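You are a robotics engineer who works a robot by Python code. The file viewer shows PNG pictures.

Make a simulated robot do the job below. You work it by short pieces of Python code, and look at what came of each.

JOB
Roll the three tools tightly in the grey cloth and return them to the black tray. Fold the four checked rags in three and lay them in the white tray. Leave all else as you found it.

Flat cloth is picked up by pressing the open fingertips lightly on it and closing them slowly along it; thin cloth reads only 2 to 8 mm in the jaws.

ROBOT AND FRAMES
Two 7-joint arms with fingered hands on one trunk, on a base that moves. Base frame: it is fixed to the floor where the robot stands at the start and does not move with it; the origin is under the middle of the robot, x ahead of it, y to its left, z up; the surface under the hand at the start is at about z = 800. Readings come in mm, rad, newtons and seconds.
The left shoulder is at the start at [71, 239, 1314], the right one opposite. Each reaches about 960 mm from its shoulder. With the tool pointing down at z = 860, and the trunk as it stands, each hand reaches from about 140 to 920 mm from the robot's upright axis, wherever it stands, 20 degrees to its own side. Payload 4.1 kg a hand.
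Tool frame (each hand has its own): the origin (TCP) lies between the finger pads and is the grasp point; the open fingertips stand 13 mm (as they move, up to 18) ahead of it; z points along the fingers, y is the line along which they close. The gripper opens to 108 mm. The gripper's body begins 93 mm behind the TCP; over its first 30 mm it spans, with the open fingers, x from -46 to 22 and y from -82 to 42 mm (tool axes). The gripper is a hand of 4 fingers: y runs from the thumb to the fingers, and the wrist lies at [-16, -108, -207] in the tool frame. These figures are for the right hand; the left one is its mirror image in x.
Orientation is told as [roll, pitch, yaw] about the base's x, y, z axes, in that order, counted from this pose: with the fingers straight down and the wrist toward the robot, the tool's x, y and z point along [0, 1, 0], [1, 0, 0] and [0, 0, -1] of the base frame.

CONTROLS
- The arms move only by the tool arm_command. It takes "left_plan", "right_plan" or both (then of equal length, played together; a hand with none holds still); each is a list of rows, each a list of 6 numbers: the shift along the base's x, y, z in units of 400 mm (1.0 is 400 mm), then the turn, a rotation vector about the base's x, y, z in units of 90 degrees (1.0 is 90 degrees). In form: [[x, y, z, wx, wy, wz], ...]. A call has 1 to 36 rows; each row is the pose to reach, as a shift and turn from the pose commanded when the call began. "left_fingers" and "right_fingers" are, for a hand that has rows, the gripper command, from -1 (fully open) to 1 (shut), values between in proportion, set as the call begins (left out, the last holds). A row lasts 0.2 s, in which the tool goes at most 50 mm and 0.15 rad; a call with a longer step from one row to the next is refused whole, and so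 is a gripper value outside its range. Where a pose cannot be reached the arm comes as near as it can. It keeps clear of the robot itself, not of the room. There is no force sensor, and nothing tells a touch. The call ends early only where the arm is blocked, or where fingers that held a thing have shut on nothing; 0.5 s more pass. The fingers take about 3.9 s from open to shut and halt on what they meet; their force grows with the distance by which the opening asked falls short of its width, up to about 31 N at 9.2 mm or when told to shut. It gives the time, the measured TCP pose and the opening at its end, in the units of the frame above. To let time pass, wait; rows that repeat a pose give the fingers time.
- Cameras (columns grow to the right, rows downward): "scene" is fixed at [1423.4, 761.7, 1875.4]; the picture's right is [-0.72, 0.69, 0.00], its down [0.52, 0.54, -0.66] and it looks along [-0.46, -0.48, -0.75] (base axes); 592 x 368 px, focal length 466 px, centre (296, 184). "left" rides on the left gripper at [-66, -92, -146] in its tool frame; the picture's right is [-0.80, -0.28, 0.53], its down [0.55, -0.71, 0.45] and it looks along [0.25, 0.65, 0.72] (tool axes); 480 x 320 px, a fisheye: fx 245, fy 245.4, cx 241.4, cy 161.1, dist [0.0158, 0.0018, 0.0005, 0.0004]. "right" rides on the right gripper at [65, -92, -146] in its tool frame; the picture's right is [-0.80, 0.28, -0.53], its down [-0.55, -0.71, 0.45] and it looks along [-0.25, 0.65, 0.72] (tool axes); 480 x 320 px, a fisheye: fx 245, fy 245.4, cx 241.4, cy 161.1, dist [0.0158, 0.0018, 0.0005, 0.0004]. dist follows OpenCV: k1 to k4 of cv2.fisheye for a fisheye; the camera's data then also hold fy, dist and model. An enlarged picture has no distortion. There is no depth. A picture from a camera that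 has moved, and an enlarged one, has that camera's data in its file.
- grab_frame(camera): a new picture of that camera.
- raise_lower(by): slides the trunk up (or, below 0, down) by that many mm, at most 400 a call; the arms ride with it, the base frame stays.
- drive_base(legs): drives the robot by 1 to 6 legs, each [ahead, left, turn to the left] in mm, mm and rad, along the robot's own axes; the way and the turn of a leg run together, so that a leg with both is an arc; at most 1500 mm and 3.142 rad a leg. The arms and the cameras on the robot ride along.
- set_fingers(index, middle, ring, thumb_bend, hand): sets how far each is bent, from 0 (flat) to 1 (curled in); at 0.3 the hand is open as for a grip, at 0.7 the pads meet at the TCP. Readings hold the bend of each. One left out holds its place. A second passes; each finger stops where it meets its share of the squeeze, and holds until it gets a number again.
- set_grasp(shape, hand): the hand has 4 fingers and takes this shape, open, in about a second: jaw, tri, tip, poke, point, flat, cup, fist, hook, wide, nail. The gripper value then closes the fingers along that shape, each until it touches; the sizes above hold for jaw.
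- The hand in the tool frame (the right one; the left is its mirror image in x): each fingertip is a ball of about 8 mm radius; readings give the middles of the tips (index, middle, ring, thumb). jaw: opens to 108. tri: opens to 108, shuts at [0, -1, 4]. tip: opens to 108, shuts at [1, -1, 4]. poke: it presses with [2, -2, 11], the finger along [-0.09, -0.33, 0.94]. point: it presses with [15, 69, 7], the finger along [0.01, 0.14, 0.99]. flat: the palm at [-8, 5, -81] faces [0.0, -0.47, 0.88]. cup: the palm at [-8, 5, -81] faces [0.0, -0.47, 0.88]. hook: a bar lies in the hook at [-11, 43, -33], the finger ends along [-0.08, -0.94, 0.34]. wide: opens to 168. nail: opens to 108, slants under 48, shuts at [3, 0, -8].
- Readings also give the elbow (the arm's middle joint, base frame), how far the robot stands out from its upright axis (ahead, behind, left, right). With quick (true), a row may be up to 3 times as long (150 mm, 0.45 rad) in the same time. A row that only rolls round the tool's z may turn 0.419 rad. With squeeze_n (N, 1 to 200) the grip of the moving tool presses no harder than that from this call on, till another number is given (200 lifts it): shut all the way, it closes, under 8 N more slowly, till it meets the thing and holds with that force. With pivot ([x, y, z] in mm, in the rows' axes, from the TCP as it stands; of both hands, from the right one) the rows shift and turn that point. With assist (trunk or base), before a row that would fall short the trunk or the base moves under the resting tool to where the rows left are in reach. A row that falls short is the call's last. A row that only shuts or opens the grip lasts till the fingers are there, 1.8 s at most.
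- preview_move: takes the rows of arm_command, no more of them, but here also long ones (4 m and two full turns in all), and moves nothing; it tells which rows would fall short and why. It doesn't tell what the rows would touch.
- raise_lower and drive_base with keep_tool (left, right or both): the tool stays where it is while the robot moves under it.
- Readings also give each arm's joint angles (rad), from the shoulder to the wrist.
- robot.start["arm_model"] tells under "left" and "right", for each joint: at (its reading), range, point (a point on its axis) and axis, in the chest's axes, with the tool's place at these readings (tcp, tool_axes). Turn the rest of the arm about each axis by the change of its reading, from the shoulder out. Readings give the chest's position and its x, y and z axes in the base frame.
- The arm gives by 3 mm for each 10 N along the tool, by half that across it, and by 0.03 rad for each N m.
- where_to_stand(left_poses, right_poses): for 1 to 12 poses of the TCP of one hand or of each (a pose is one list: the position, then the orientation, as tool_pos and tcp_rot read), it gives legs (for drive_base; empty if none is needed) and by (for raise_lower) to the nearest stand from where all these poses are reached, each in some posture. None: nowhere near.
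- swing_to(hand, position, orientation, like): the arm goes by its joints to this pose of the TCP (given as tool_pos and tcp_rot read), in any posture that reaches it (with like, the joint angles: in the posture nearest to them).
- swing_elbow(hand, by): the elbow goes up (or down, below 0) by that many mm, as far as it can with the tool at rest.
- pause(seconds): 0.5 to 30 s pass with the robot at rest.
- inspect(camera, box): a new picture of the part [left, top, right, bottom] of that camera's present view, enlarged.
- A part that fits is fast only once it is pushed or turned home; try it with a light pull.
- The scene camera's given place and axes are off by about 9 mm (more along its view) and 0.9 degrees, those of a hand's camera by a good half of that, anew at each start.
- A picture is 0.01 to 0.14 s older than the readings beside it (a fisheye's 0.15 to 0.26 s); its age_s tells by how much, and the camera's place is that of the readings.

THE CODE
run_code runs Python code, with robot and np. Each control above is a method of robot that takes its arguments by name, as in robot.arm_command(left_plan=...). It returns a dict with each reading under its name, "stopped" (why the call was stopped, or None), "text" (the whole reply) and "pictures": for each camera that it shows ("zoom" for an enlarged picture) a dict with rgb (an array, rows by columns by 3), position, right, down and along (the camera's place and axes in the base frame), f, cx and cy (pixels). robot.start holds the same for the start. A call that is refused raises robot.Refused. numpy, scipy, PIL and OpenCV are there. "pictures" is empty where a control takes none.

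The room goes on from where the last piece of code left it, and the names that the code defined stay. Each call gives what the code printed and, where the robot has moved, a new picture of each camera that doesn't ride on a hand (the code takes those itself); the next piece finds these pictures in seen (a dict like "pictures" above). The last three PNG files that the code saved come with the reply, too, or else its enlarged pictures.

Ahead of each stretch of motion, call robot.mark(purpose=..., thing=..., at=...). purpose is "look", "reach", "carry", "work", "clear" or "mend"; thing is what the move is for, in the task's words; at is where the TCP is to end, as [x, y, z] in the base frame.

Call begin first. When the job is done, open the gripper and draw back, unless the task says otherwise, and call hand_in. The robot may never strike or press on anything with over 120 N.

Request:
begin()

```text
The code runs in /workdir/runs/start0.
t: 0.0
left_tool_pos: [458.2, 164.4, 943.2]
left_tcp_rot: [0.0, 0.002, 0.0]
left_opening: 107.7
left_shape: jaw
left_bend: [0.3, 0.3, 0.3, 0.3]
left_fingertips: [[-8.9, 60.6, 3.3], [10.6, 61.6, 3.5], [27.6, 60.7, 0.2], [7.2, -61.0, 1.4]]
left_joint angles: [0.038, 0.173, -0.529, 2.368, -0.178, -1.758, 0.506]
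left_elbow: [112.0, 289.0, 936.0]
right_tool_pos: [507.1, -197.9, 1029.4]
right_tcp_rot: [0.0, -0.002, 0.0]
right_opening: 108.0
right_shape: jaw
right_bend: [0.3, 0.3, 0.3, 0.3]
right_fingertips: [[9.1, 61.1, 4.0], [-9.7, 61.9, 4.3], [-28.2, 62.0, -0.1], [-7.4, -61.5, 1.9]]
right_joint angles: [0.365, 0.541, -0.532, 2.449, 0.255, -1.918, 0.869]
right_elbow: [237.0, -412.0, 1012.0]
trunk travel left (down, up): [-821.0, 119.0]
robot x, y, heading: [0.4, 0.0, -0.001]
stands out: [590.0, 290.0, 360.0, 490.0]
chest position: [3.4, -0.5, 1313.9]
chest axes: [[1.0, 0.0, -0.0026], [0.0, 1.0, 0.0004], [0.0026, -0.0004, 1.0]]
at 0 s; pictures: scene
```

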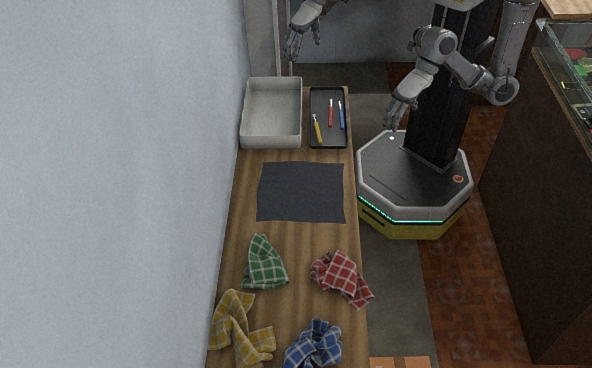

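```python
import numpy as np, cv2, json
from PIL import Image
print(robot.start.keys())
for k,v in robot.start.items():
    if k not in('pictures','text'): print(k, v)
sc=robot.start['pictures']['scene']
print({k:v for k,v in sc.items() if k!='rgb'})
L=robot.grab_frame(camera='left'); R=robot.grab_frame(camera='right')
print(L['text'])
def save(rgb,name,s=1):
    im=Image.fromarray(np.asarray(rgb).astype(np.uint8))
    if s!=1: im=im.resize((int(im.width*s),int(im.height*s)),Image.LANCZOS)
    im.save(name)
save(sc['rgb'],'sc.png',2.5)
save(L['pictures']['left']['rgb'],'l.png',2.5)
save(R['pictures']['right']['rgb'],'r.png',2.5)
print({k:v for k,v in L['pictures']['left'].items() if k!='rgb'})
```

```text
dict_keys(['stopped', 'text', 't', 'left_tool_pos', 'left_tcp_rot', 'left_opening', 'left_shape', 'left_bend', 'left_fingertips', 'left_joint angles', 'left_elbow', 'right_tool_pos', 'right_tcp_rot', 'right_opening', 'right_shape', 'right_bend', 'right_fingertips', 'right_joint angles', 'right_elbow', 'trunk travel left (down, up)', 'robot x, y, heading', 'stands out', 'chest position', 'chest axes', 'pictures', 'arm_model'])
stopped None
t 0.0
left_tool_pos [458.2, 164.4, 943.2]
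left_tcp_rot [0.0, 0.002, 0.0]
left_opening 107.7
left_shape jaw
left_bend [0.3, 0.3, 0.3, 0.3]
left_fingertips [[-8.9, 60.6, 3.3], [10.6, 61.6, 3.5], [27.6, 60.7, 0.2], [7.2, -61.0, 1.4]]
left_joint angles [0.038, 0.173, -0.529, 2.368, -0.178, -1.758, 0.506]
left_elbow [112.0, 289.0, 936.0]
right_tool_pos [507.1, -197.9, 1029.4]
right_tcp_rot [0.0, -0.002, 0.0]
right_opening 108.0
right_shape jaw
right_bend [0.3, 0.3, 0.3, 0.3]
right_fingertips [[9.1, 61.1, 4.0], [-9.7, 61.9, 4.3], [-28.2, 62.0, -0.1], [-7.4, -61.5, 1.9]]
right_joint angles [0.365, 0.541, -0.532, 2.449, 0.255, -1.918, 0.869]
right_elbow [237.0, -412.0, 1012.0]
trunk travel left (down, up) [-821.0, 119.0]
robot x, y, heading [0.4, 0.0, -0.001]
stands out [590.0, 290.0, 360.0, 490.0]
chest position [3.4, -0.5, 1313.9]
chest axes [[1.0, 0.0, -0.0026], [0.0, 1.0, 0.0004], [0.0026, -0.0004, 1.0]]
arm_model {'left': {'at': [0.03822, 0.17226, -0.52866, 2.36789, -0.1775, -1.75772, 0.50597], 'range': [[-1.15192, 2.96706], [-0.40143, 2.56563], [-2.56563, 2.56563], [0.03491, 2.51327], [-2.86234, 2.86234], [-2.00713, 2.00713], [-3.00197, 3.00197]], 'point': [[66.6, 166.2, 0.4], [67.5, 239.8, 0.4], [72.1, 259.4, -112.7], [110.1, 289.2, -378.2], [190.8, 231.2, -330.6], [344.5, 181.3, -161.7], [377.7, 181.3, -205.5]], 'axis': [[0.0008, -0.9555, -0.2951], [0.9992, -0.0113, 0.039], [-0.0404, -0.1707, 0.9845], [-0.5078, -0.8451, -0.1673], [-0.5725, 0.4762, -0.6675], [-0.3861, -0.8747, -0.2929], [-0.6044, 0.0, 0.7967]], 'slides': [False, False, False, False, False, False, False], 'tcp': [453.4, 165.1, -368.3], 'tool_axes': [[0.0, 1.0, -0.0001], [1.0, 0.0, 0.0032], [0.0032, -0.0001, -1.0]]}, 'right': {'at': [0.36408, 0.54018, -0.53215, 2.44835, 0.25517, -1.91812, 0.87005], 'range': [[-1.15192, 2.96706], [-0.40143, 2.56563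], [-2.56563, 2.56563], [0.03491, 2.51327], [-2.86234, 2.86234], [-2.00713, 2.00713], [-3.00197, 3.00197]], 'point': [[66.6, -165.1, 0.5], [74.4, -238.3, 2.0], [114.3, -295.2, -89.4], [234.3, -411.5, -301.4], [290.9, -332.7, -249.0], [392.1, -213.3, -75.3], [425.5, -213.3, -119.0]], 'axis': [[-0.0008, -0.9552, 0.2959], [-0.9336, -0.1054, -0.3425], [0.3479, -0.4959, -0.7957], [0.3996, -0.6893, 0.6043], [0.2745, 0.719, 0.6386], [0.6075, -0.6444, 0.4644], [0.6075, 0.0002, -0.7944]], 'slides': [False, False, False, False, False, False, False], 'tcp': [501.8, -197.1, -281.5], 'tool_axes': [[-0.0006, 1.0, -0.0002], [1.0, 0.0006, 0.0071], [0.0071, -0.0002, -1.0]]}}
{'position': array([1423.4,  761.7, 1875.4]), 'right': array([-0.7208,  0.6931,  0.    ]), 'down': array([ 0.5202,  0.541 , -0.6608]), 'along': array([-0.458 , -0.4763, -0.7506]), 'f': 465.7, 'cx': 296.0, 'cy': 184.0, 'age_s': 0.048}
taken
{'position': array([ 366.1,   98.9, 1089. ]), 'right': array([-0.2833, -0.797 , -0.5334]), 'down': array([-0.7058,  0.5499, -0.4467]), 'along': array([ 0.6493,  0.2499, -0.7183]), 'f': 245.0, 'cx': 241.4, 'cy': 161.1, 'fy': 245.4, 'dist': array([0.0158, 0.0018, 0.0005, 0.0004]), 'model': 'fisheye', 'age_s': 0.23}
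at 0 s; pictures: sc.png, l.png, r.png
```

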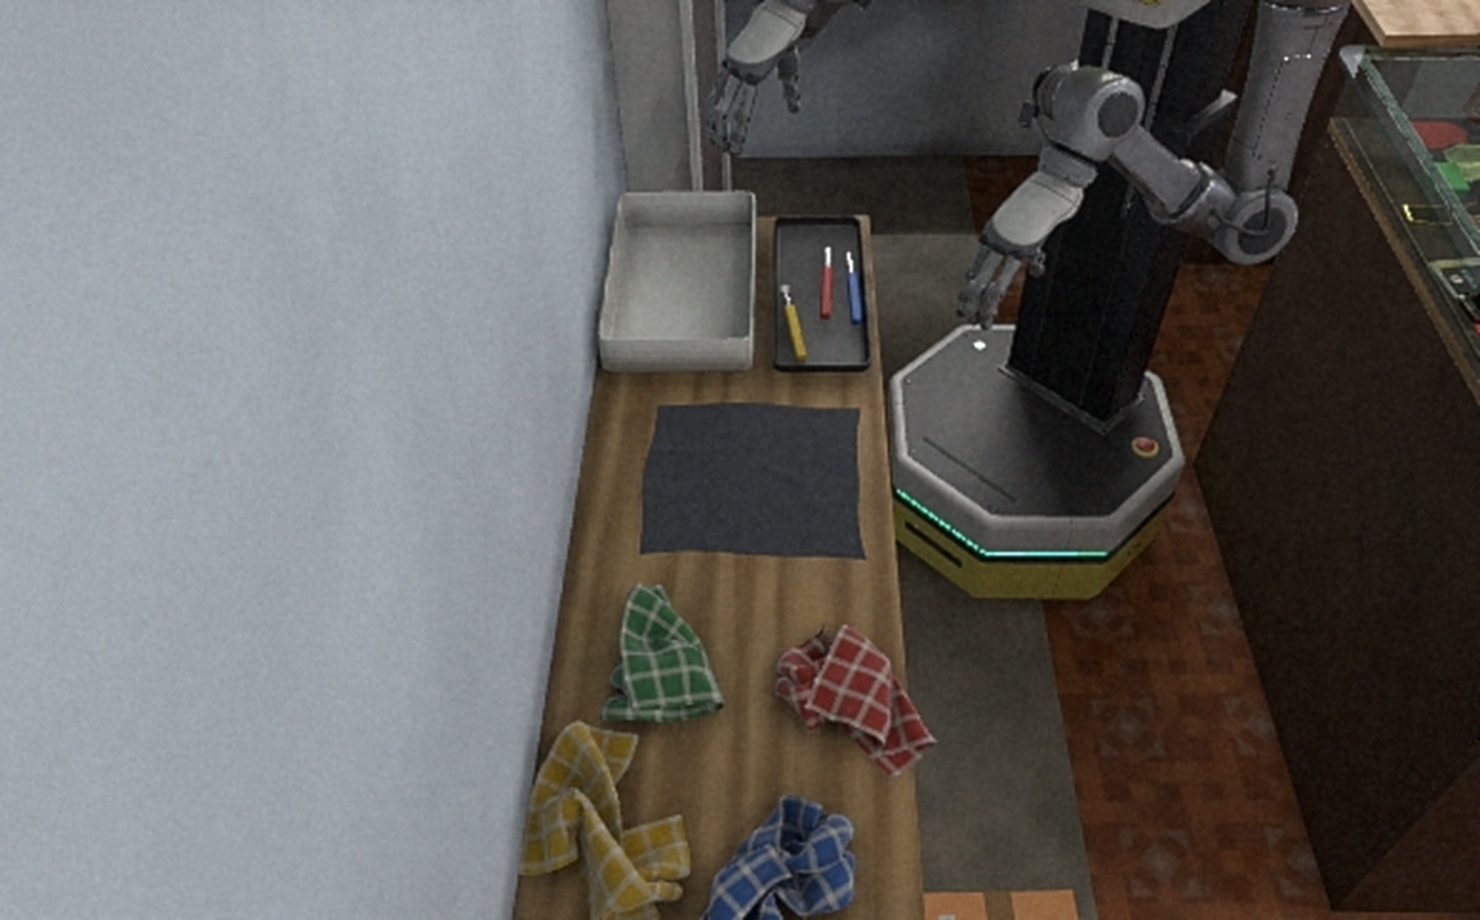

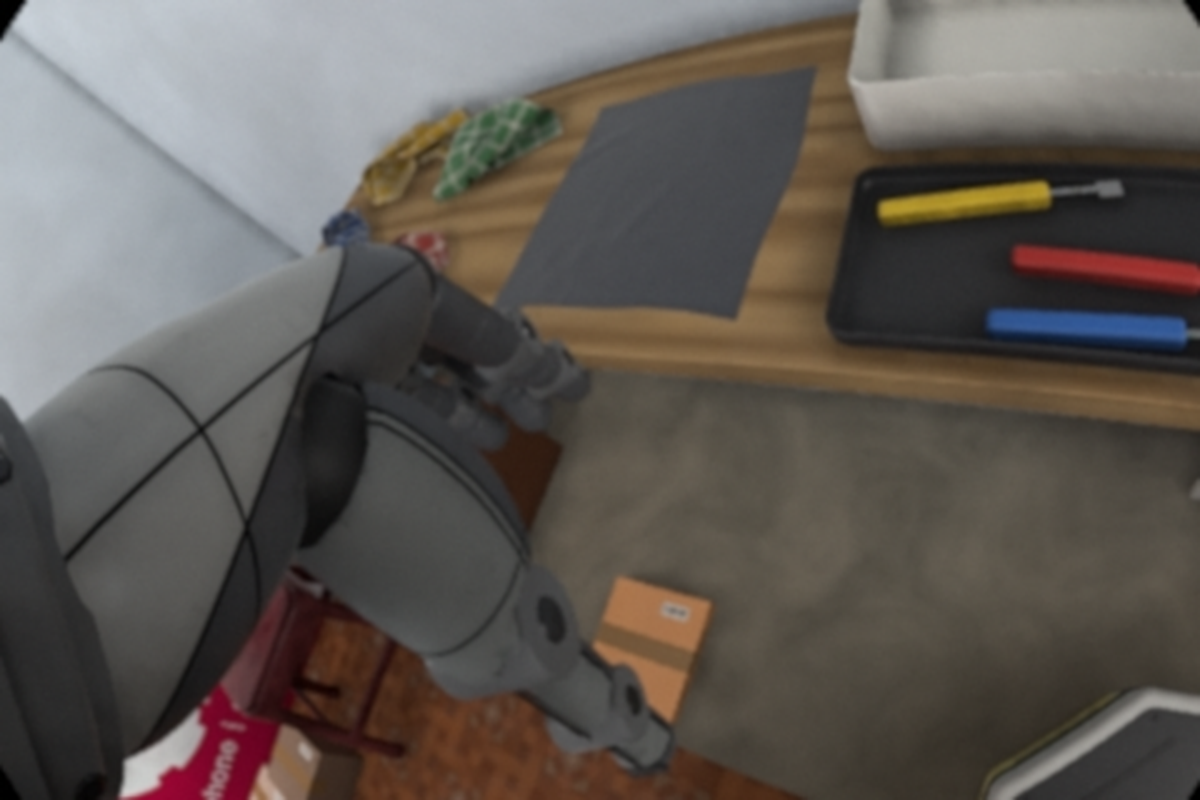

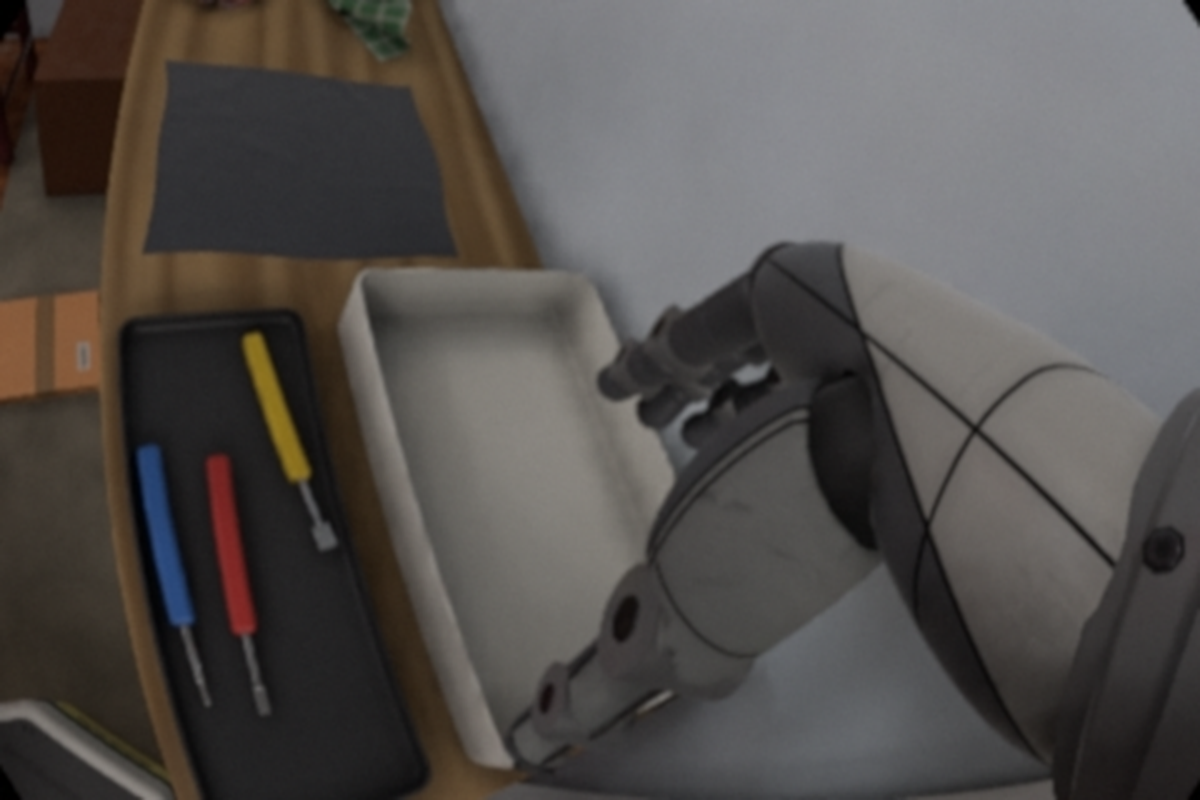

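```python
def proj(c,P):
    P=np.asarray(P,float); d=P-np.asarray(c['position'])
    x=d@np.asarray(c['right']); y=d@np.asarray(c['down']); z=d@np.asarray(c['along'])
    if c.get('model')=='fisheye':
        r=np.hypot(x,y); th=np.arctan2(r,z); k=c['dist']
        td=th*(1+k[0]*th**2+k[1]*th**4+k[2]*th**6+k[3]*th**8)
        s=td/np.maximum(r,1e-9)
        return np.stack([c['cx']+c['f']*x*s,c['cy']+c['fy']*y*s],-1)
    z=np.where(z>1,z,np.nan)
    return np.stack([c['cx']+c['f']*x/z,c['cy']+c.get('fy',c['f'])*y/z],-1)
def ray(c,uv):
    uv=np.asarray(uv,float)
    a=(uv[...,0]-c['cx'])/c['f']; b=(uv[...,1]-c['cy'])/c.get('fy',c['f'])
    if c.get('model')=='fisheye':
        td=np.hypot(a,b); th=td.copy(); k=c['dist']
        for _ in range(12): th=td/(1+k[0]*th**2+k[1]*th**4+k[2]*th**6+k[3]*th**8)
        s=np.sin(th)/np.maximum(td,1e-9); x=a*s;y=b*s;z=np.cos(th)
    else: x=a;y=b;z=np.ones_like(a)
    d=x[...,None]*np.asarray(c['right'])+y[...,None]*np.asarray(c['down'])+z[...,None]*np.asarray(c['along'])
    return d/np.linalg.norm(d,axis=-1,keepdims=True)
def onz(c,uv,z=800):
    d=ray(c,uv); p=np.asarray(c['position']); t=(z-p[2])/d[...,2]
    return p+t[...,None]*d
def tri(obs):
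    A=np.zeros((3,3));b=np.zeros(3)
    for c,uv in obs:
        d=ray(c,uv);M=np.eye(3)-np.outer(d,d);A+=M;b+=M@np.asarray(c['position'])
    P=np.linalg.solve(A,b)
    return P,[np.linalg.norm(np.cross(P-np.asarray(c['position']),ray(c,uv))) for c,uv in obs]
l0=L['pictures']['left']; r0=R['pictures']['right']
np.set_printoptions(precision=1,suppress=True,linewidth=160)
def s(p,k=2.5): return (np.array(p,float)+0.5)/k-0.5
pts={'c1':([657,406],[815,68],[457,256]),'c2':([859,408],[737,318],[145,252]),'c3':([866,558],[493,305],[167,61]),'c4':([640,553],[601,108],[410,87]),
'yelEnd':([801,359],[880,212],[252,335]),'redEnd':([826,317],[1013,258],[218,457]),'bluEnd':([857,322],[988,322],[149,448]),'yelTip':([785,286],[1123,188],[327,549])}
for k,(a,b,c) in pts.items():
    print(k,tri([(sc,s(a)),(l0,s(b)),(r0,s(c))]),tri([(l0,s(b)),(r0,s(c))]),onz(sc,s(a)),onz(l0,s(b)),onz(r0,s(c)))
for p in ([870,215],[922,900],[600,372],[515,900]): print(p,onz(sc,s(p)))
z1=robot.inspect(camera='scene',box=[195,220,395,368])
z2=robot.inspect(camera='scene',box=[225,65,375,235])
print({k:v for k,v in z1['pictures']['zoom'].items() if k!='rgb'},z1['pictures']['zoom']['rgb'].shape)
```

```text
c1 (array([785.8, -77.2, 806.8]), [np.float64(17.066466513538522), np.float64(5.030153123331822), np.float64(13.293172727000124)]) (array([804.2, -87.2, 798.3]), [np.float64(1.746563434810338), np.float64(1.7465634348101724)]) [779.8 -62.7 800. ] [804.4 -86.2 800. ] [800.1 -88.3 800. ]
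c2 (array([611.8, 105.7, 807.9]), [np.float64(20.91211101577085), np.float64(9.126805535444747), np.float64(12.707610498088934)]) (array([621. ,  97.6, 804.4]), [np.float64(1.4916587467491629), np.float64(1.4916587467490041)]) [595.5 119.4 800. ] [623.   97.1 800. ] [625.  101.5 800. ]
c3 (array([783.6, 269. , 806.5]), [np.float64(23.59697157014123), np.float64(12.19876020489529), np.float64(11.989719299159194)]) (array([790.4, 258.8, 806.9]), [np.float64(1.447144627319247), np.float64(1.4471446273194006)]) [766.7 285.9 800. ] [798.3 261.5 800. ] [799.3 268.  800. ]
c4 (array([956.3,  84.3, 805.2]), [np.float64(18.932153399144074), np.float64(5.215389843869499), np.float64(14.150730294458791)]) (array([981.9,  79.4, 796.3]), [np.float64(0.7333918628284122), np.float64(0.7333918628284778)]) [948.7 100.9 800. ] [975.7  79.9 800. ] [975.2  76.7 800. ]
yelEnd (array([604.7,  -2.7, 819.1]), [np.float64(20.404960291280627), np.float64(8.003715616285158), np.float64(13.33402270190737)]) (array([614.3, -12.4, 815.3]), [np.float64(0.14124642614928676), np.float64(0.14124642614933094)]) [584.1   4.7 800. ] [628.  -18.6 800. ] [623.   -7.2 800. ]
redEnd (array([523.8, -35.4, 821.1]), [np.float64(21.215095878729404), np.float64(8.284833973034768), np.float64(14.213594678257866)]) (array([532.8, -46.5, 816.1]), [np.float64(0.532968845700564), np.float64(0.5329688457003124)]) [499.1 -29.7 800. ] [543.2 -55.  800. ] [537.5 -42.8 800. ]
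bluEnd (array([502.9,   1.3, 820.8]), [np.float64(21.515062005720374), np.float64(9.179802470931556), np.float64(13.62818006775166)]) (array([511.2,  -9.1, 816.7]), [np.float64(0.3172203308780445), np.float64(0.3172203308779185)]) [475.9   6.9 800. ] [520.4 -15.6 800. ] [515.3  -3.4 800. ]
yelTip (array([ 515.6, -118.5,  822.7]), [np.float64(19.680942631621278), np.float64(7.111484418641006), np.float64(14.080993667910805)]) (array([ 523.9, -131.3,  816.9]), [np.float64(1.5428432322644843), np.float64(1.5428432322643206)]) [ 493.2 -115.2  800. ] [ 535.5 -145.4  800. ] [ 527.5 -131.7  800. ]
[870, 215] [ 283.4 -142.   800. ]
[922, 900] [1021.2  585.   800. ]
[600, 372] [ 792.9 -161.8  800. ]
[515, 900] [1292.2  324.4  800. ]
{'position': array([1423.4,  761.7, 1875.4]), 'right': array([-0.7,  0.7,  0. ]), 'down': array([ 0.5,  0.5, -0.7]), 'along': array([-0.5, -0.5, -0.8]), 'f': 1157.9, 'cx': 298.5, 'cy': -89.5, 'age_s': 0.048} (368, 592, 3)
at 0 s; pictures: 004_zoom.png, 005_zoom.png
```

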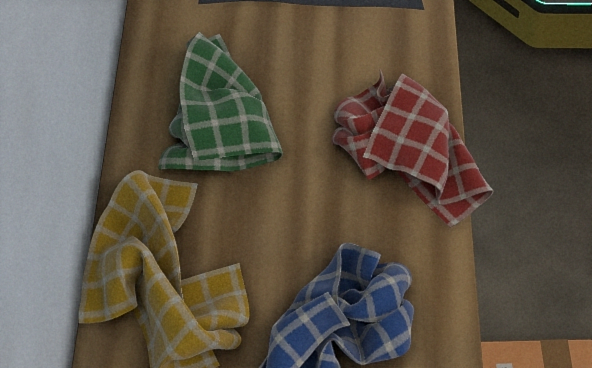

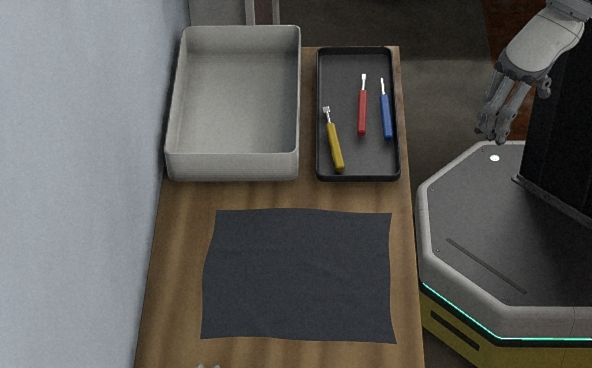

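```python
import time
def zoom(cam,box,name=None,k=2):
    z=robot.inspect(camera=cam,box=[int(b) for b in box])['pictures']['zoom']
    if name: save(z['rgb'],name,k)
    return z
from scipy.spatial.transform import Rotation as Rot
R0=np.array([[0,1,0],[1,0,0],[0,0,-1.]]).T
def Rt(rpy): return Rot.from_euler('xyz',rpy).as_matrix()@R0
def tips(r,h):
    return np.array(r[h+'_tool_pos'])+np.array(r[h+'_fingertips'])@Rt(r[h+'_tcp_rot']).T
def draw(c,P,name,k=2,lab=None,col=(255,0,0)):
    im=cv2.resize(np.asarray(c['rgb']).astype(np.uint8),None,fx=k,fy=k,interpolation=cv2.INTER_CUBIC)
    for i,p in enumerate(proj(c,np.atleast_2d(P))):
        if np.all(np.isfinite(p)):
            q=tuple(int(round(x)) for x in (p+0.5)*k-0.5)
            cv2.drawMarker(im,q,col,cv2.MARKER_CROSS,12,1)
            cv2.putText(im,str(i if lab is None else lab[i]),(q[0]+5,q[1]-5),0,0.5,col,1)
    Image.fromarray(im).save(name)
zl=zoom('scene',[360,78,456,138]); draw(zl,tips(robot.start,'left'),'a.png')
zr=zoom('scene',[260,5,356,65]); draw(zr,tips(robot.start,'right'),'b.png')
zf=zoom('scene',[330,0,592,368]); save(zf['rgb'],'c.png',2.5)
```

```text
at 0 s; pictures: a.png, b.png, c.png
```

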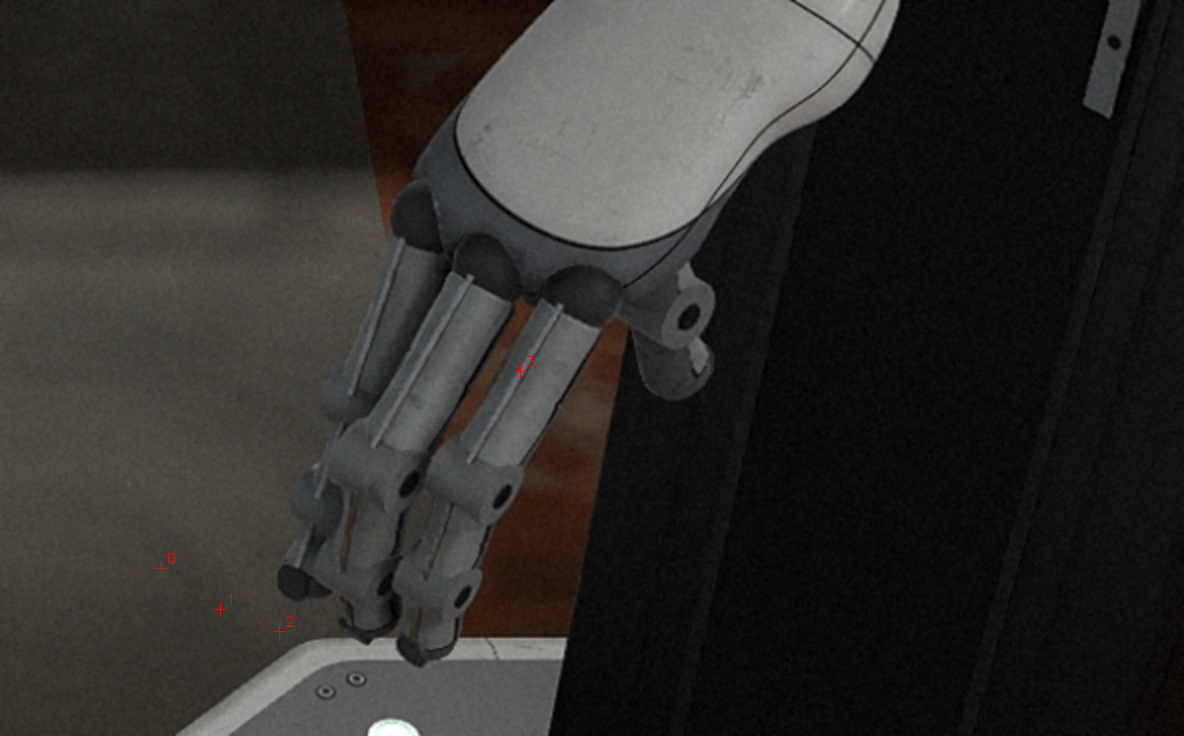

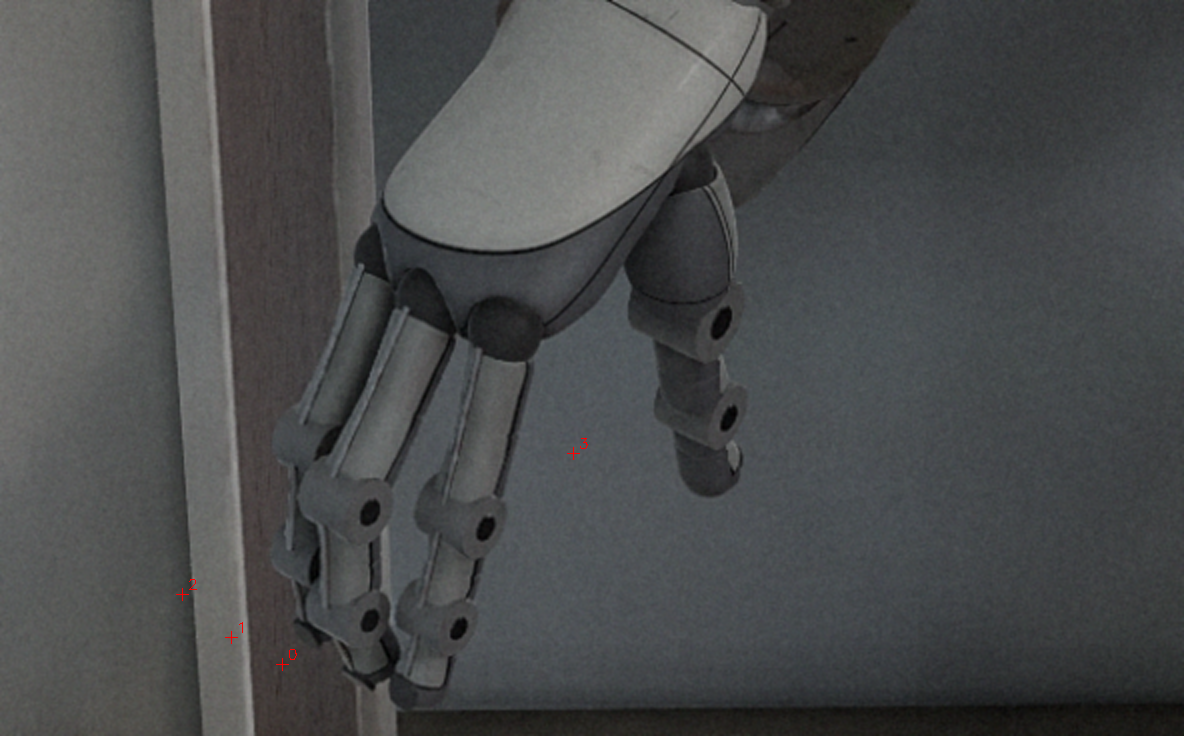

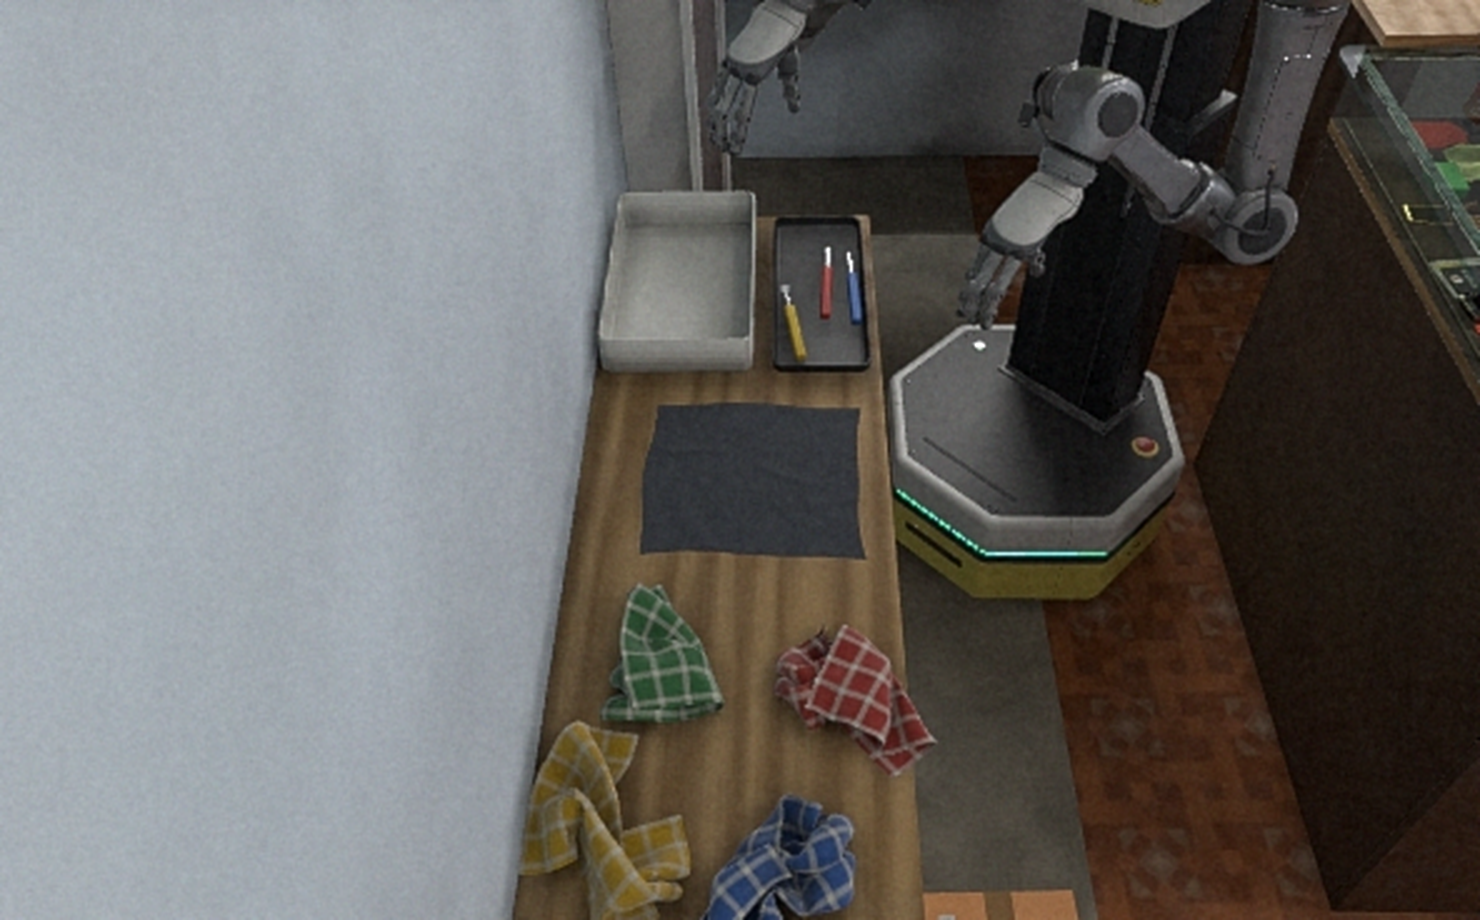

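```python
zs1=zoom('scene',[248,152,356,228],'a.png')
zs2=zoom('scene',[270,80,378,152],'b.png')
zr1=zoom('right',[30,110,170,310],'c.png')
print({k:v for k,v in zr1.items() if k!='rgb'},zr1['rgb'].shape)
```

```text
{'position': array([ 414.3, -133.2, 1175.3]), 'right': array([ 0.3, -0.8,  0.5]), 'down': array([-0.7, -0.5, -0.5]), 'along': array([ 0.7, -0.2, -0.7]), 'f': 384.7, 'cx': 562.6, 'cy': 107.9, 'age_s': 0.178} (480, 480, 3)
at 0 s; pictures: a.png, b.png, c.png
```

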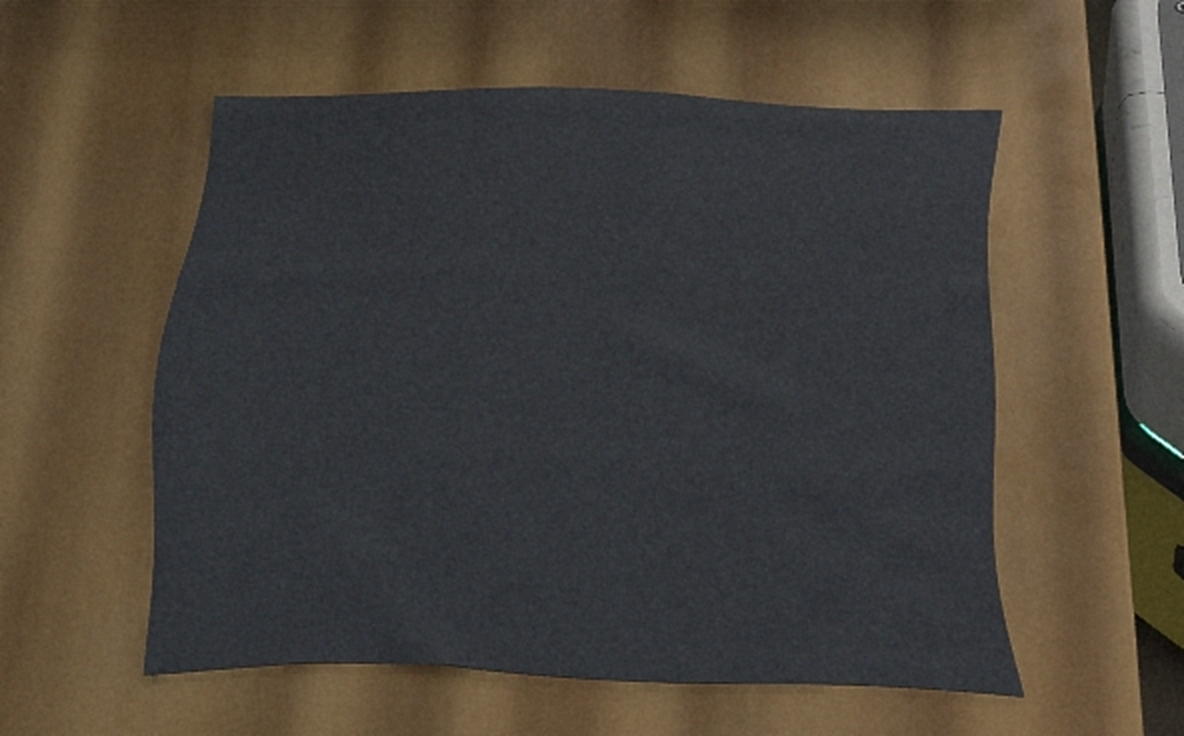

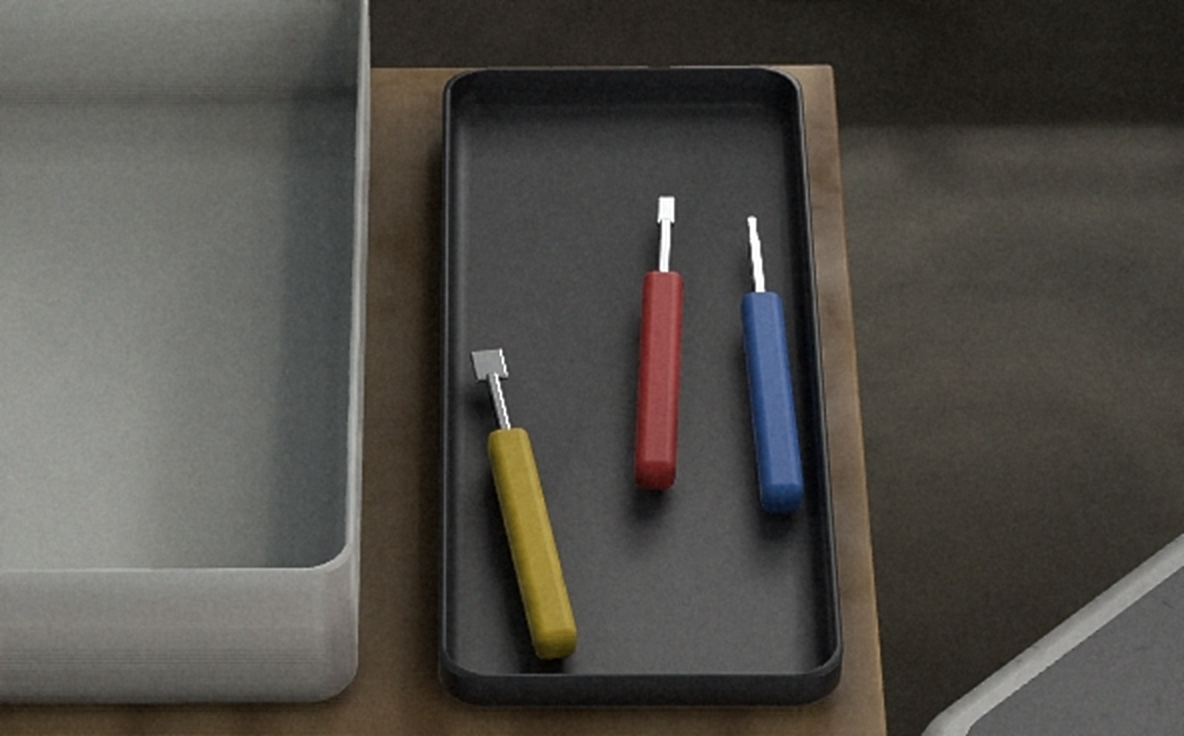

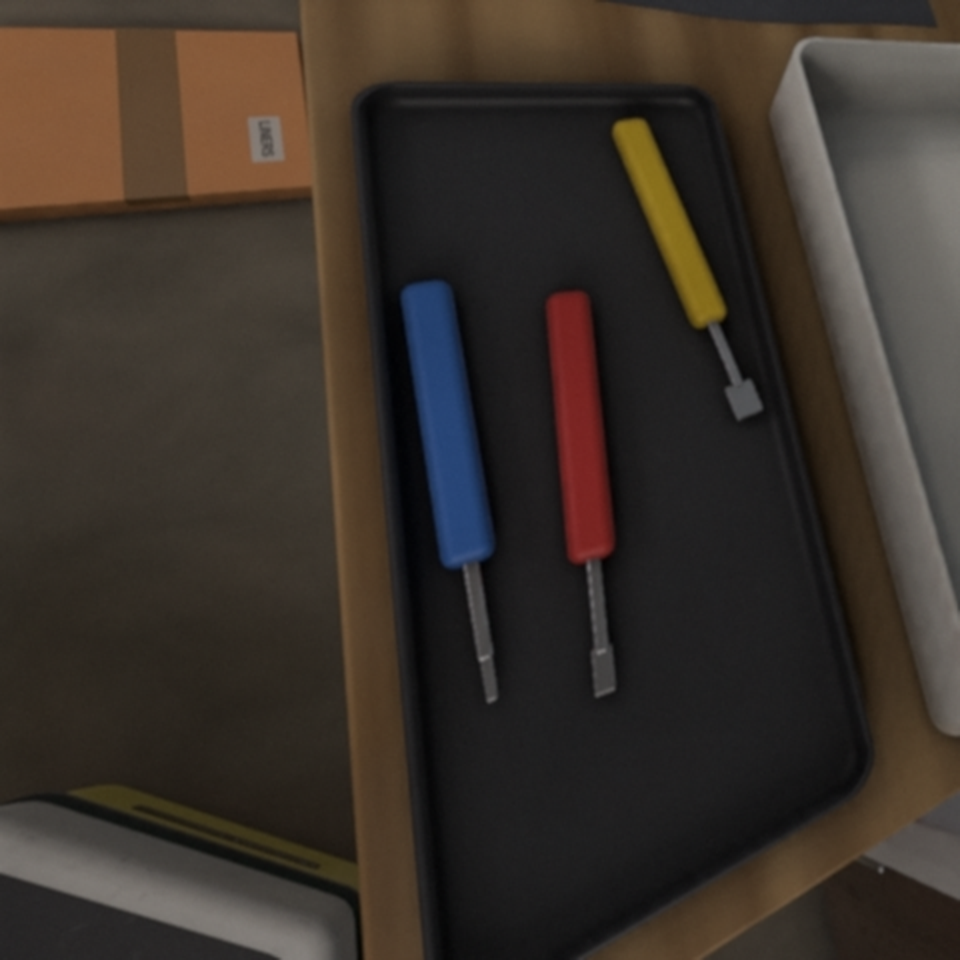

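```python
zr2=zoom('right',[45,10,195,115],'a.png')
zl1=zoom('left',[185,15,345,140],'b.png')
zl2=zoom('left',[325,50,480,160],'c.png')
```

```text
at 0 s; pictures: a.png, b.png, c.png
```

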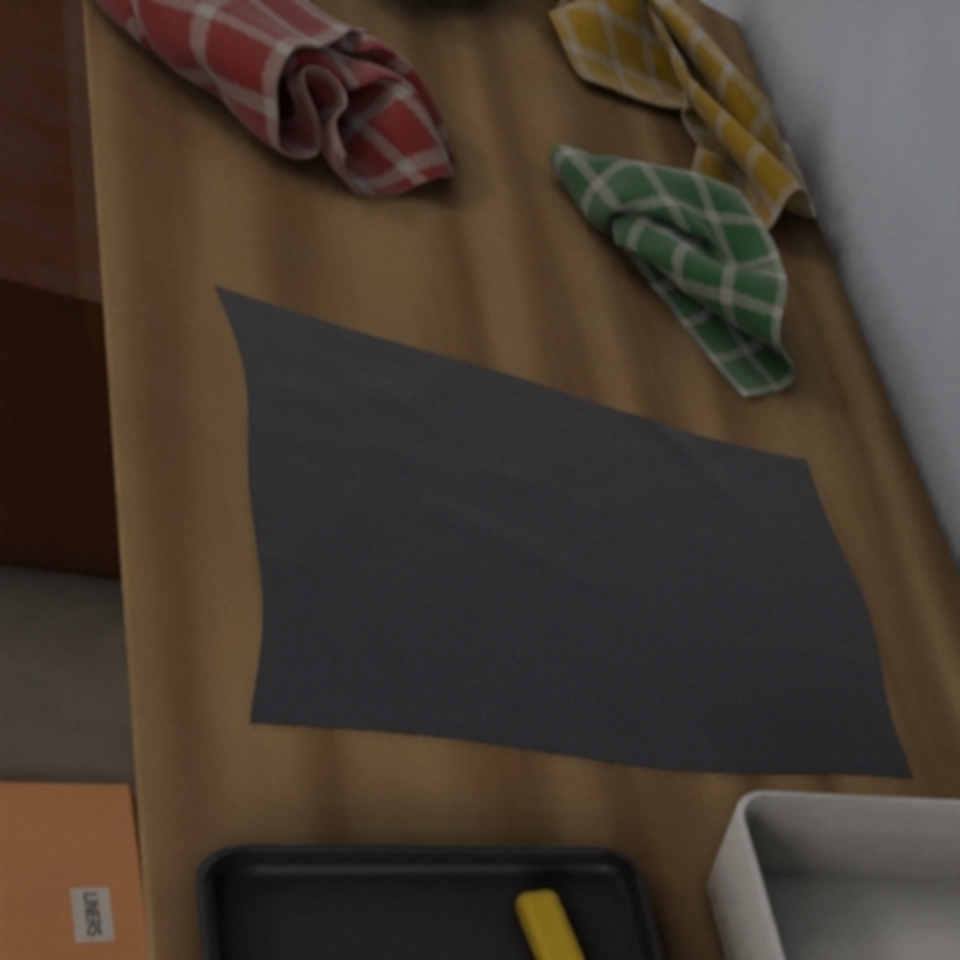

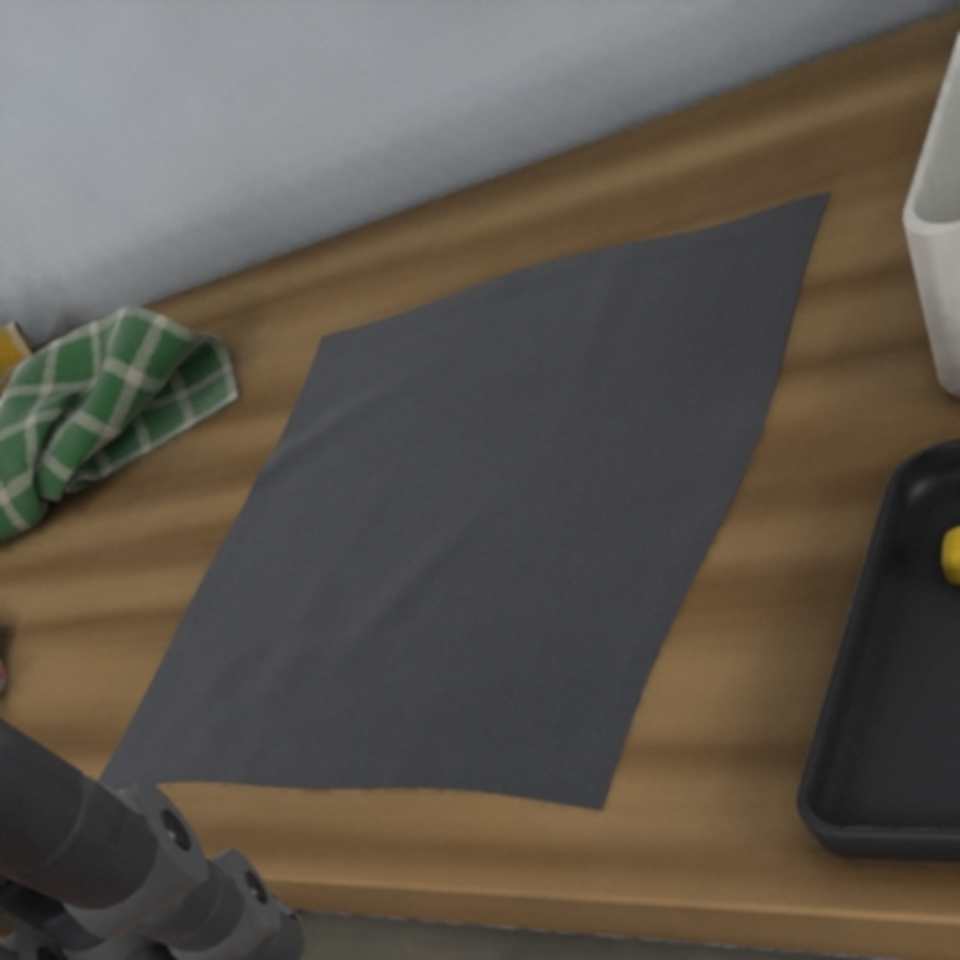

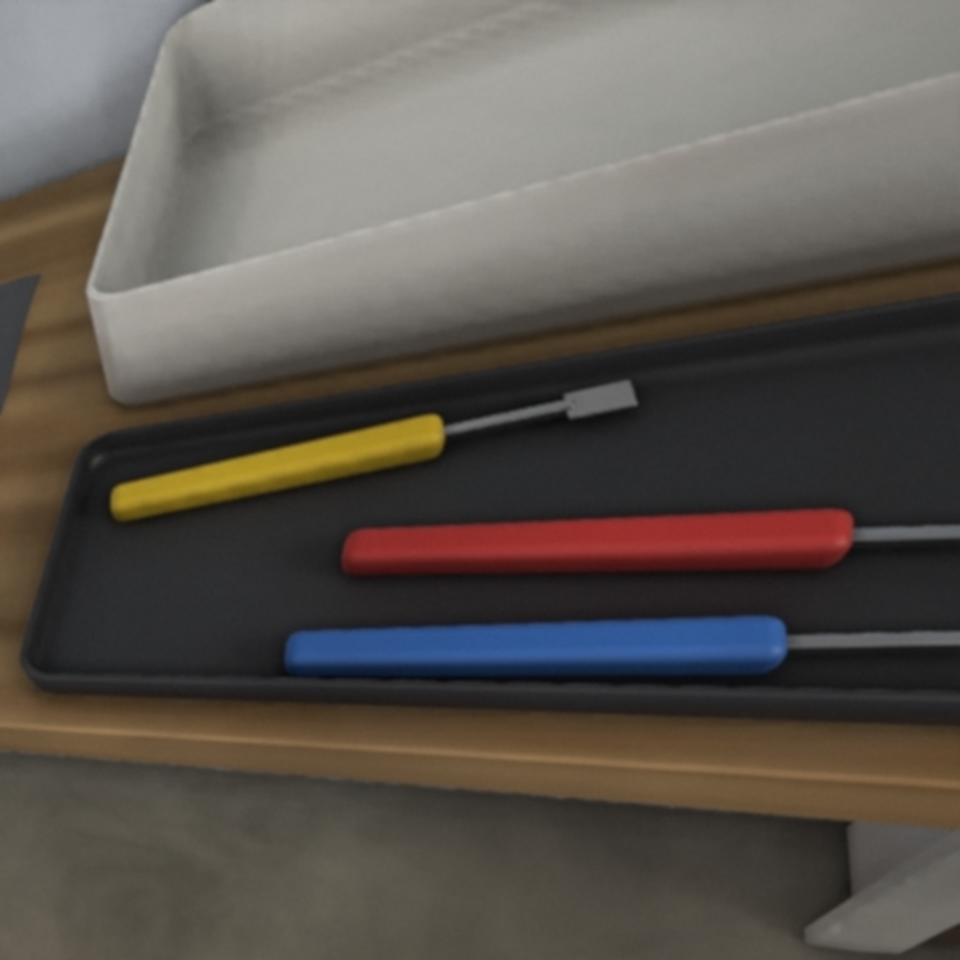

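```python
from scipy.optimize import least_squares
# corrections: scene in base axes; hand cams in the camera's own axes
def corr(c,p):
    c=dict(c); M=np.stack([c['right'],c['down'],c['along']],1)
    c['position']=np.asarray(c['position'])+M@p[:3]
    M=M@Rot.from_rotvec(p[3:6]).as_matrix()
    c['right'],c['down'],c['along']=M.T
    return c
OBS=[] # (name, camtype, cam, uv, sigma px)
def add(n,t,c,uv,k=2,sg=1.5): OBS.append((n,t,c,np.array(uv,float)/k,sg))
for n,uv in dict(c1=[215,97],c2=[1002,111],c3=[1024,697],c4=[144,675]).items(): add(n,'scene',zs1,uv,sg=1)
for n,uv in dict(c1=[912,778],c2=[251,722],c3=[215,285],c4=[807,460]).items(): add(n,'right',zr2,uv,sg=1)
for n,uv in dict(c1=[830,193],c2=[603,810],c4=[322,338]).items(): add(n,'left',zl1,uv,sg=1)
for n,uv in dict(yt=[487,350],rt=[667,198],bt=[751,217],yh=[489,364]).items(): add(n,'scene',zs2,uv)
for n,uv in dict(yt=[750,415],rt=[605,693],bt=[492,700],yh=[744,399]).items(): add(n,'right',zr1,uv)
for n,uv in dict(yt=[634,392],yh=[601,399]).items(): add(n,'left',zl2,uv)
add('g1','right',zr2,[745,396]); add('g1','left',zl1,[238,397])
KN={}
tl=tips(robot.start,'left'); tr=tips(robot.start,'right')
for i,uv in {0:[303,577],1:[366,617],2:[427,640],3:[675,370]}.items(): add('tl%d'%i,'scene',zl,uv,sg=3); KN['tl%d'%i]=tl[i]
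for i,uv in {0:[420,683],1:[372,662],3:[708,465]}.items(): add('tr%d'%i,'scene',zr,uv,sg=3); KN['tr%d'%i]=tr[i]
add('tl3','left',l0,[648,745],2.5,2); add('tr3','right',r0,[535,742],2.5,2)
add('tl0','left',l0,[570,380],2.5,2); add('tr0','right',r0,[620,380],2.5,2)
ZP={'c1':801,'c2':801,'c3':801,'c4':801}
def solve():
    names=sorted({o[0] for o in OBS if o[0] not in KN})
    X0=[]
    for n in names:
        ob=[(o[2],o[3]) for o in OBS if o[0]==n]; X0+=list(tri(ob)[0])
    ci={'scene':0,'left':6,'right':12}
    def res(x):
        r=[]
        for n,t,c,uv,sg in OBS:
            P=KN[n] if n in KN else x[19+3*names.index(n):][:3]
            r+=list((proj(corr(c,x[ci[t]:ci[t]+6]),P)-uv)/sg)
        r+=list(x[0:3]/[6,6,10])+list(x[3:6]/0.012)
        for o in (6,12): r+=list(x[o:o+3]/[3,3,5])+list(x[o+3:o+6]/0.006)
        for n in ZP: r.append((x[19+3*names.index(n)+2]-x[18])/0.7)
        r.append((x[18]-801)/3)
        return np.array(r)
    so=least_squares(res,np.r_[np.zeros(18),801,X0],x_scale=np.r_[np.tile([1,1,1,.001,.001,.001],3),np.ones(1+len(X0))])
    x=so.x; rr=res(x)
    for i,o in enumerate(OBS): print(o[0],o[1],rr[2*i:2*i+2]*o[4],end='; ')
    print()
    return {t:x[i:i+6] for t,i in ci.items()},{n:x[19+3*i:22+3*i] for i,n in enumerate(names)},x[18]
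CAL,PT,zt=solve()
for t in CAL: print(t,CAL[t][:3],np.degrees(CAL[t][3:]).round(2).tolist())
print(PT,zt)
S=corr(sc,CAL['scene'])
e1=onz(corr(zs2,CAL['scene']),np.array([832,65])/2); e2=onz(S,np.array([922,900])/2.5)
print(e1,e2,np.degrees(np.arctan2(*(e2-e1)[1::-1])))
```

```text
c1 scene [ 0.3 -0.1]; c2 scene [-0.3  0.1]; c3 scene [-0.1  0.2]; c4 scene [-0.1 -0.2]; c1 right [ 0.5 -0.4]; c2 right [-0.1  0.5]; c3 right [-0.2  0.3]; c4 right [-0.2 -0.4]; c1 left [0.1 0.1]; c2 left [-0.3  0.1]; c4 left [ 0.1 -0.2]; yt scene [-0.   0.3]; rt scene [-0.1 -0. ]; bt scene [-0.1 -0. ]; yh scene [0.1 0.2]; yt right [-0.2 -0.6]; rt right [-0.1  0. ]; bt right [-0.1  0. ]; yh right [ 0.  -0.2]; yt left [0.4 0. ]; yh left [ 0.2 -0.1]; g1 right [-0.1  0.4]; g1 left [-0.3 -0.1]; tl0 scene [ 3.1 -0.9]; tl1 scene [ 1.5 -0.6]; tl2 scene [ 0.6 -1.4]; tl3 scene [-2.7  1.7]; tr0 scene [-0.   0.4]; tr1 scene [-1.7 -2.5]; tr3 scene [0.5 1.6]; tl3 left [-1.  -2.2]; tr3 right [ 1.9 -0.5]; tl0 left [2.  1.7]; tr0 right [-0.7 -0.2]; 
scene [-2.3 -2.7 -0.6] [0.07, -1.41, 0.42]
left [ 0.7 -2.   1.3] [0.34, 0.17, 0.18]
right [ 2.6 -1.1  4.1] [0.23, 0.07, -0.73]
{'bt': array([ 412.9, -122.6,  813.3]), 'c1': array([801.9, -93.3, 801.7]), 'c2': array([621.1,  94.5, 802.1]), 'c3': array([792.5, 262.3, 802.2]), 'c4': array([973.3,  74. , 801.6]), 'g1': array([983.4, 123. , 802.1]), 'rt': array([ 425.6, -151.4,  812.7]), 'yh': array([ 533.6, -131.6,  812.5]), 'yt': array([ 529.2, -137.2,  812.6])} 801.8882760559305
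[ 314.6 -173.1  800. ] [1041.2  560.8  800. ] 45.28208586757404
at 0 s; pictures: none, as the robot has not moved
```

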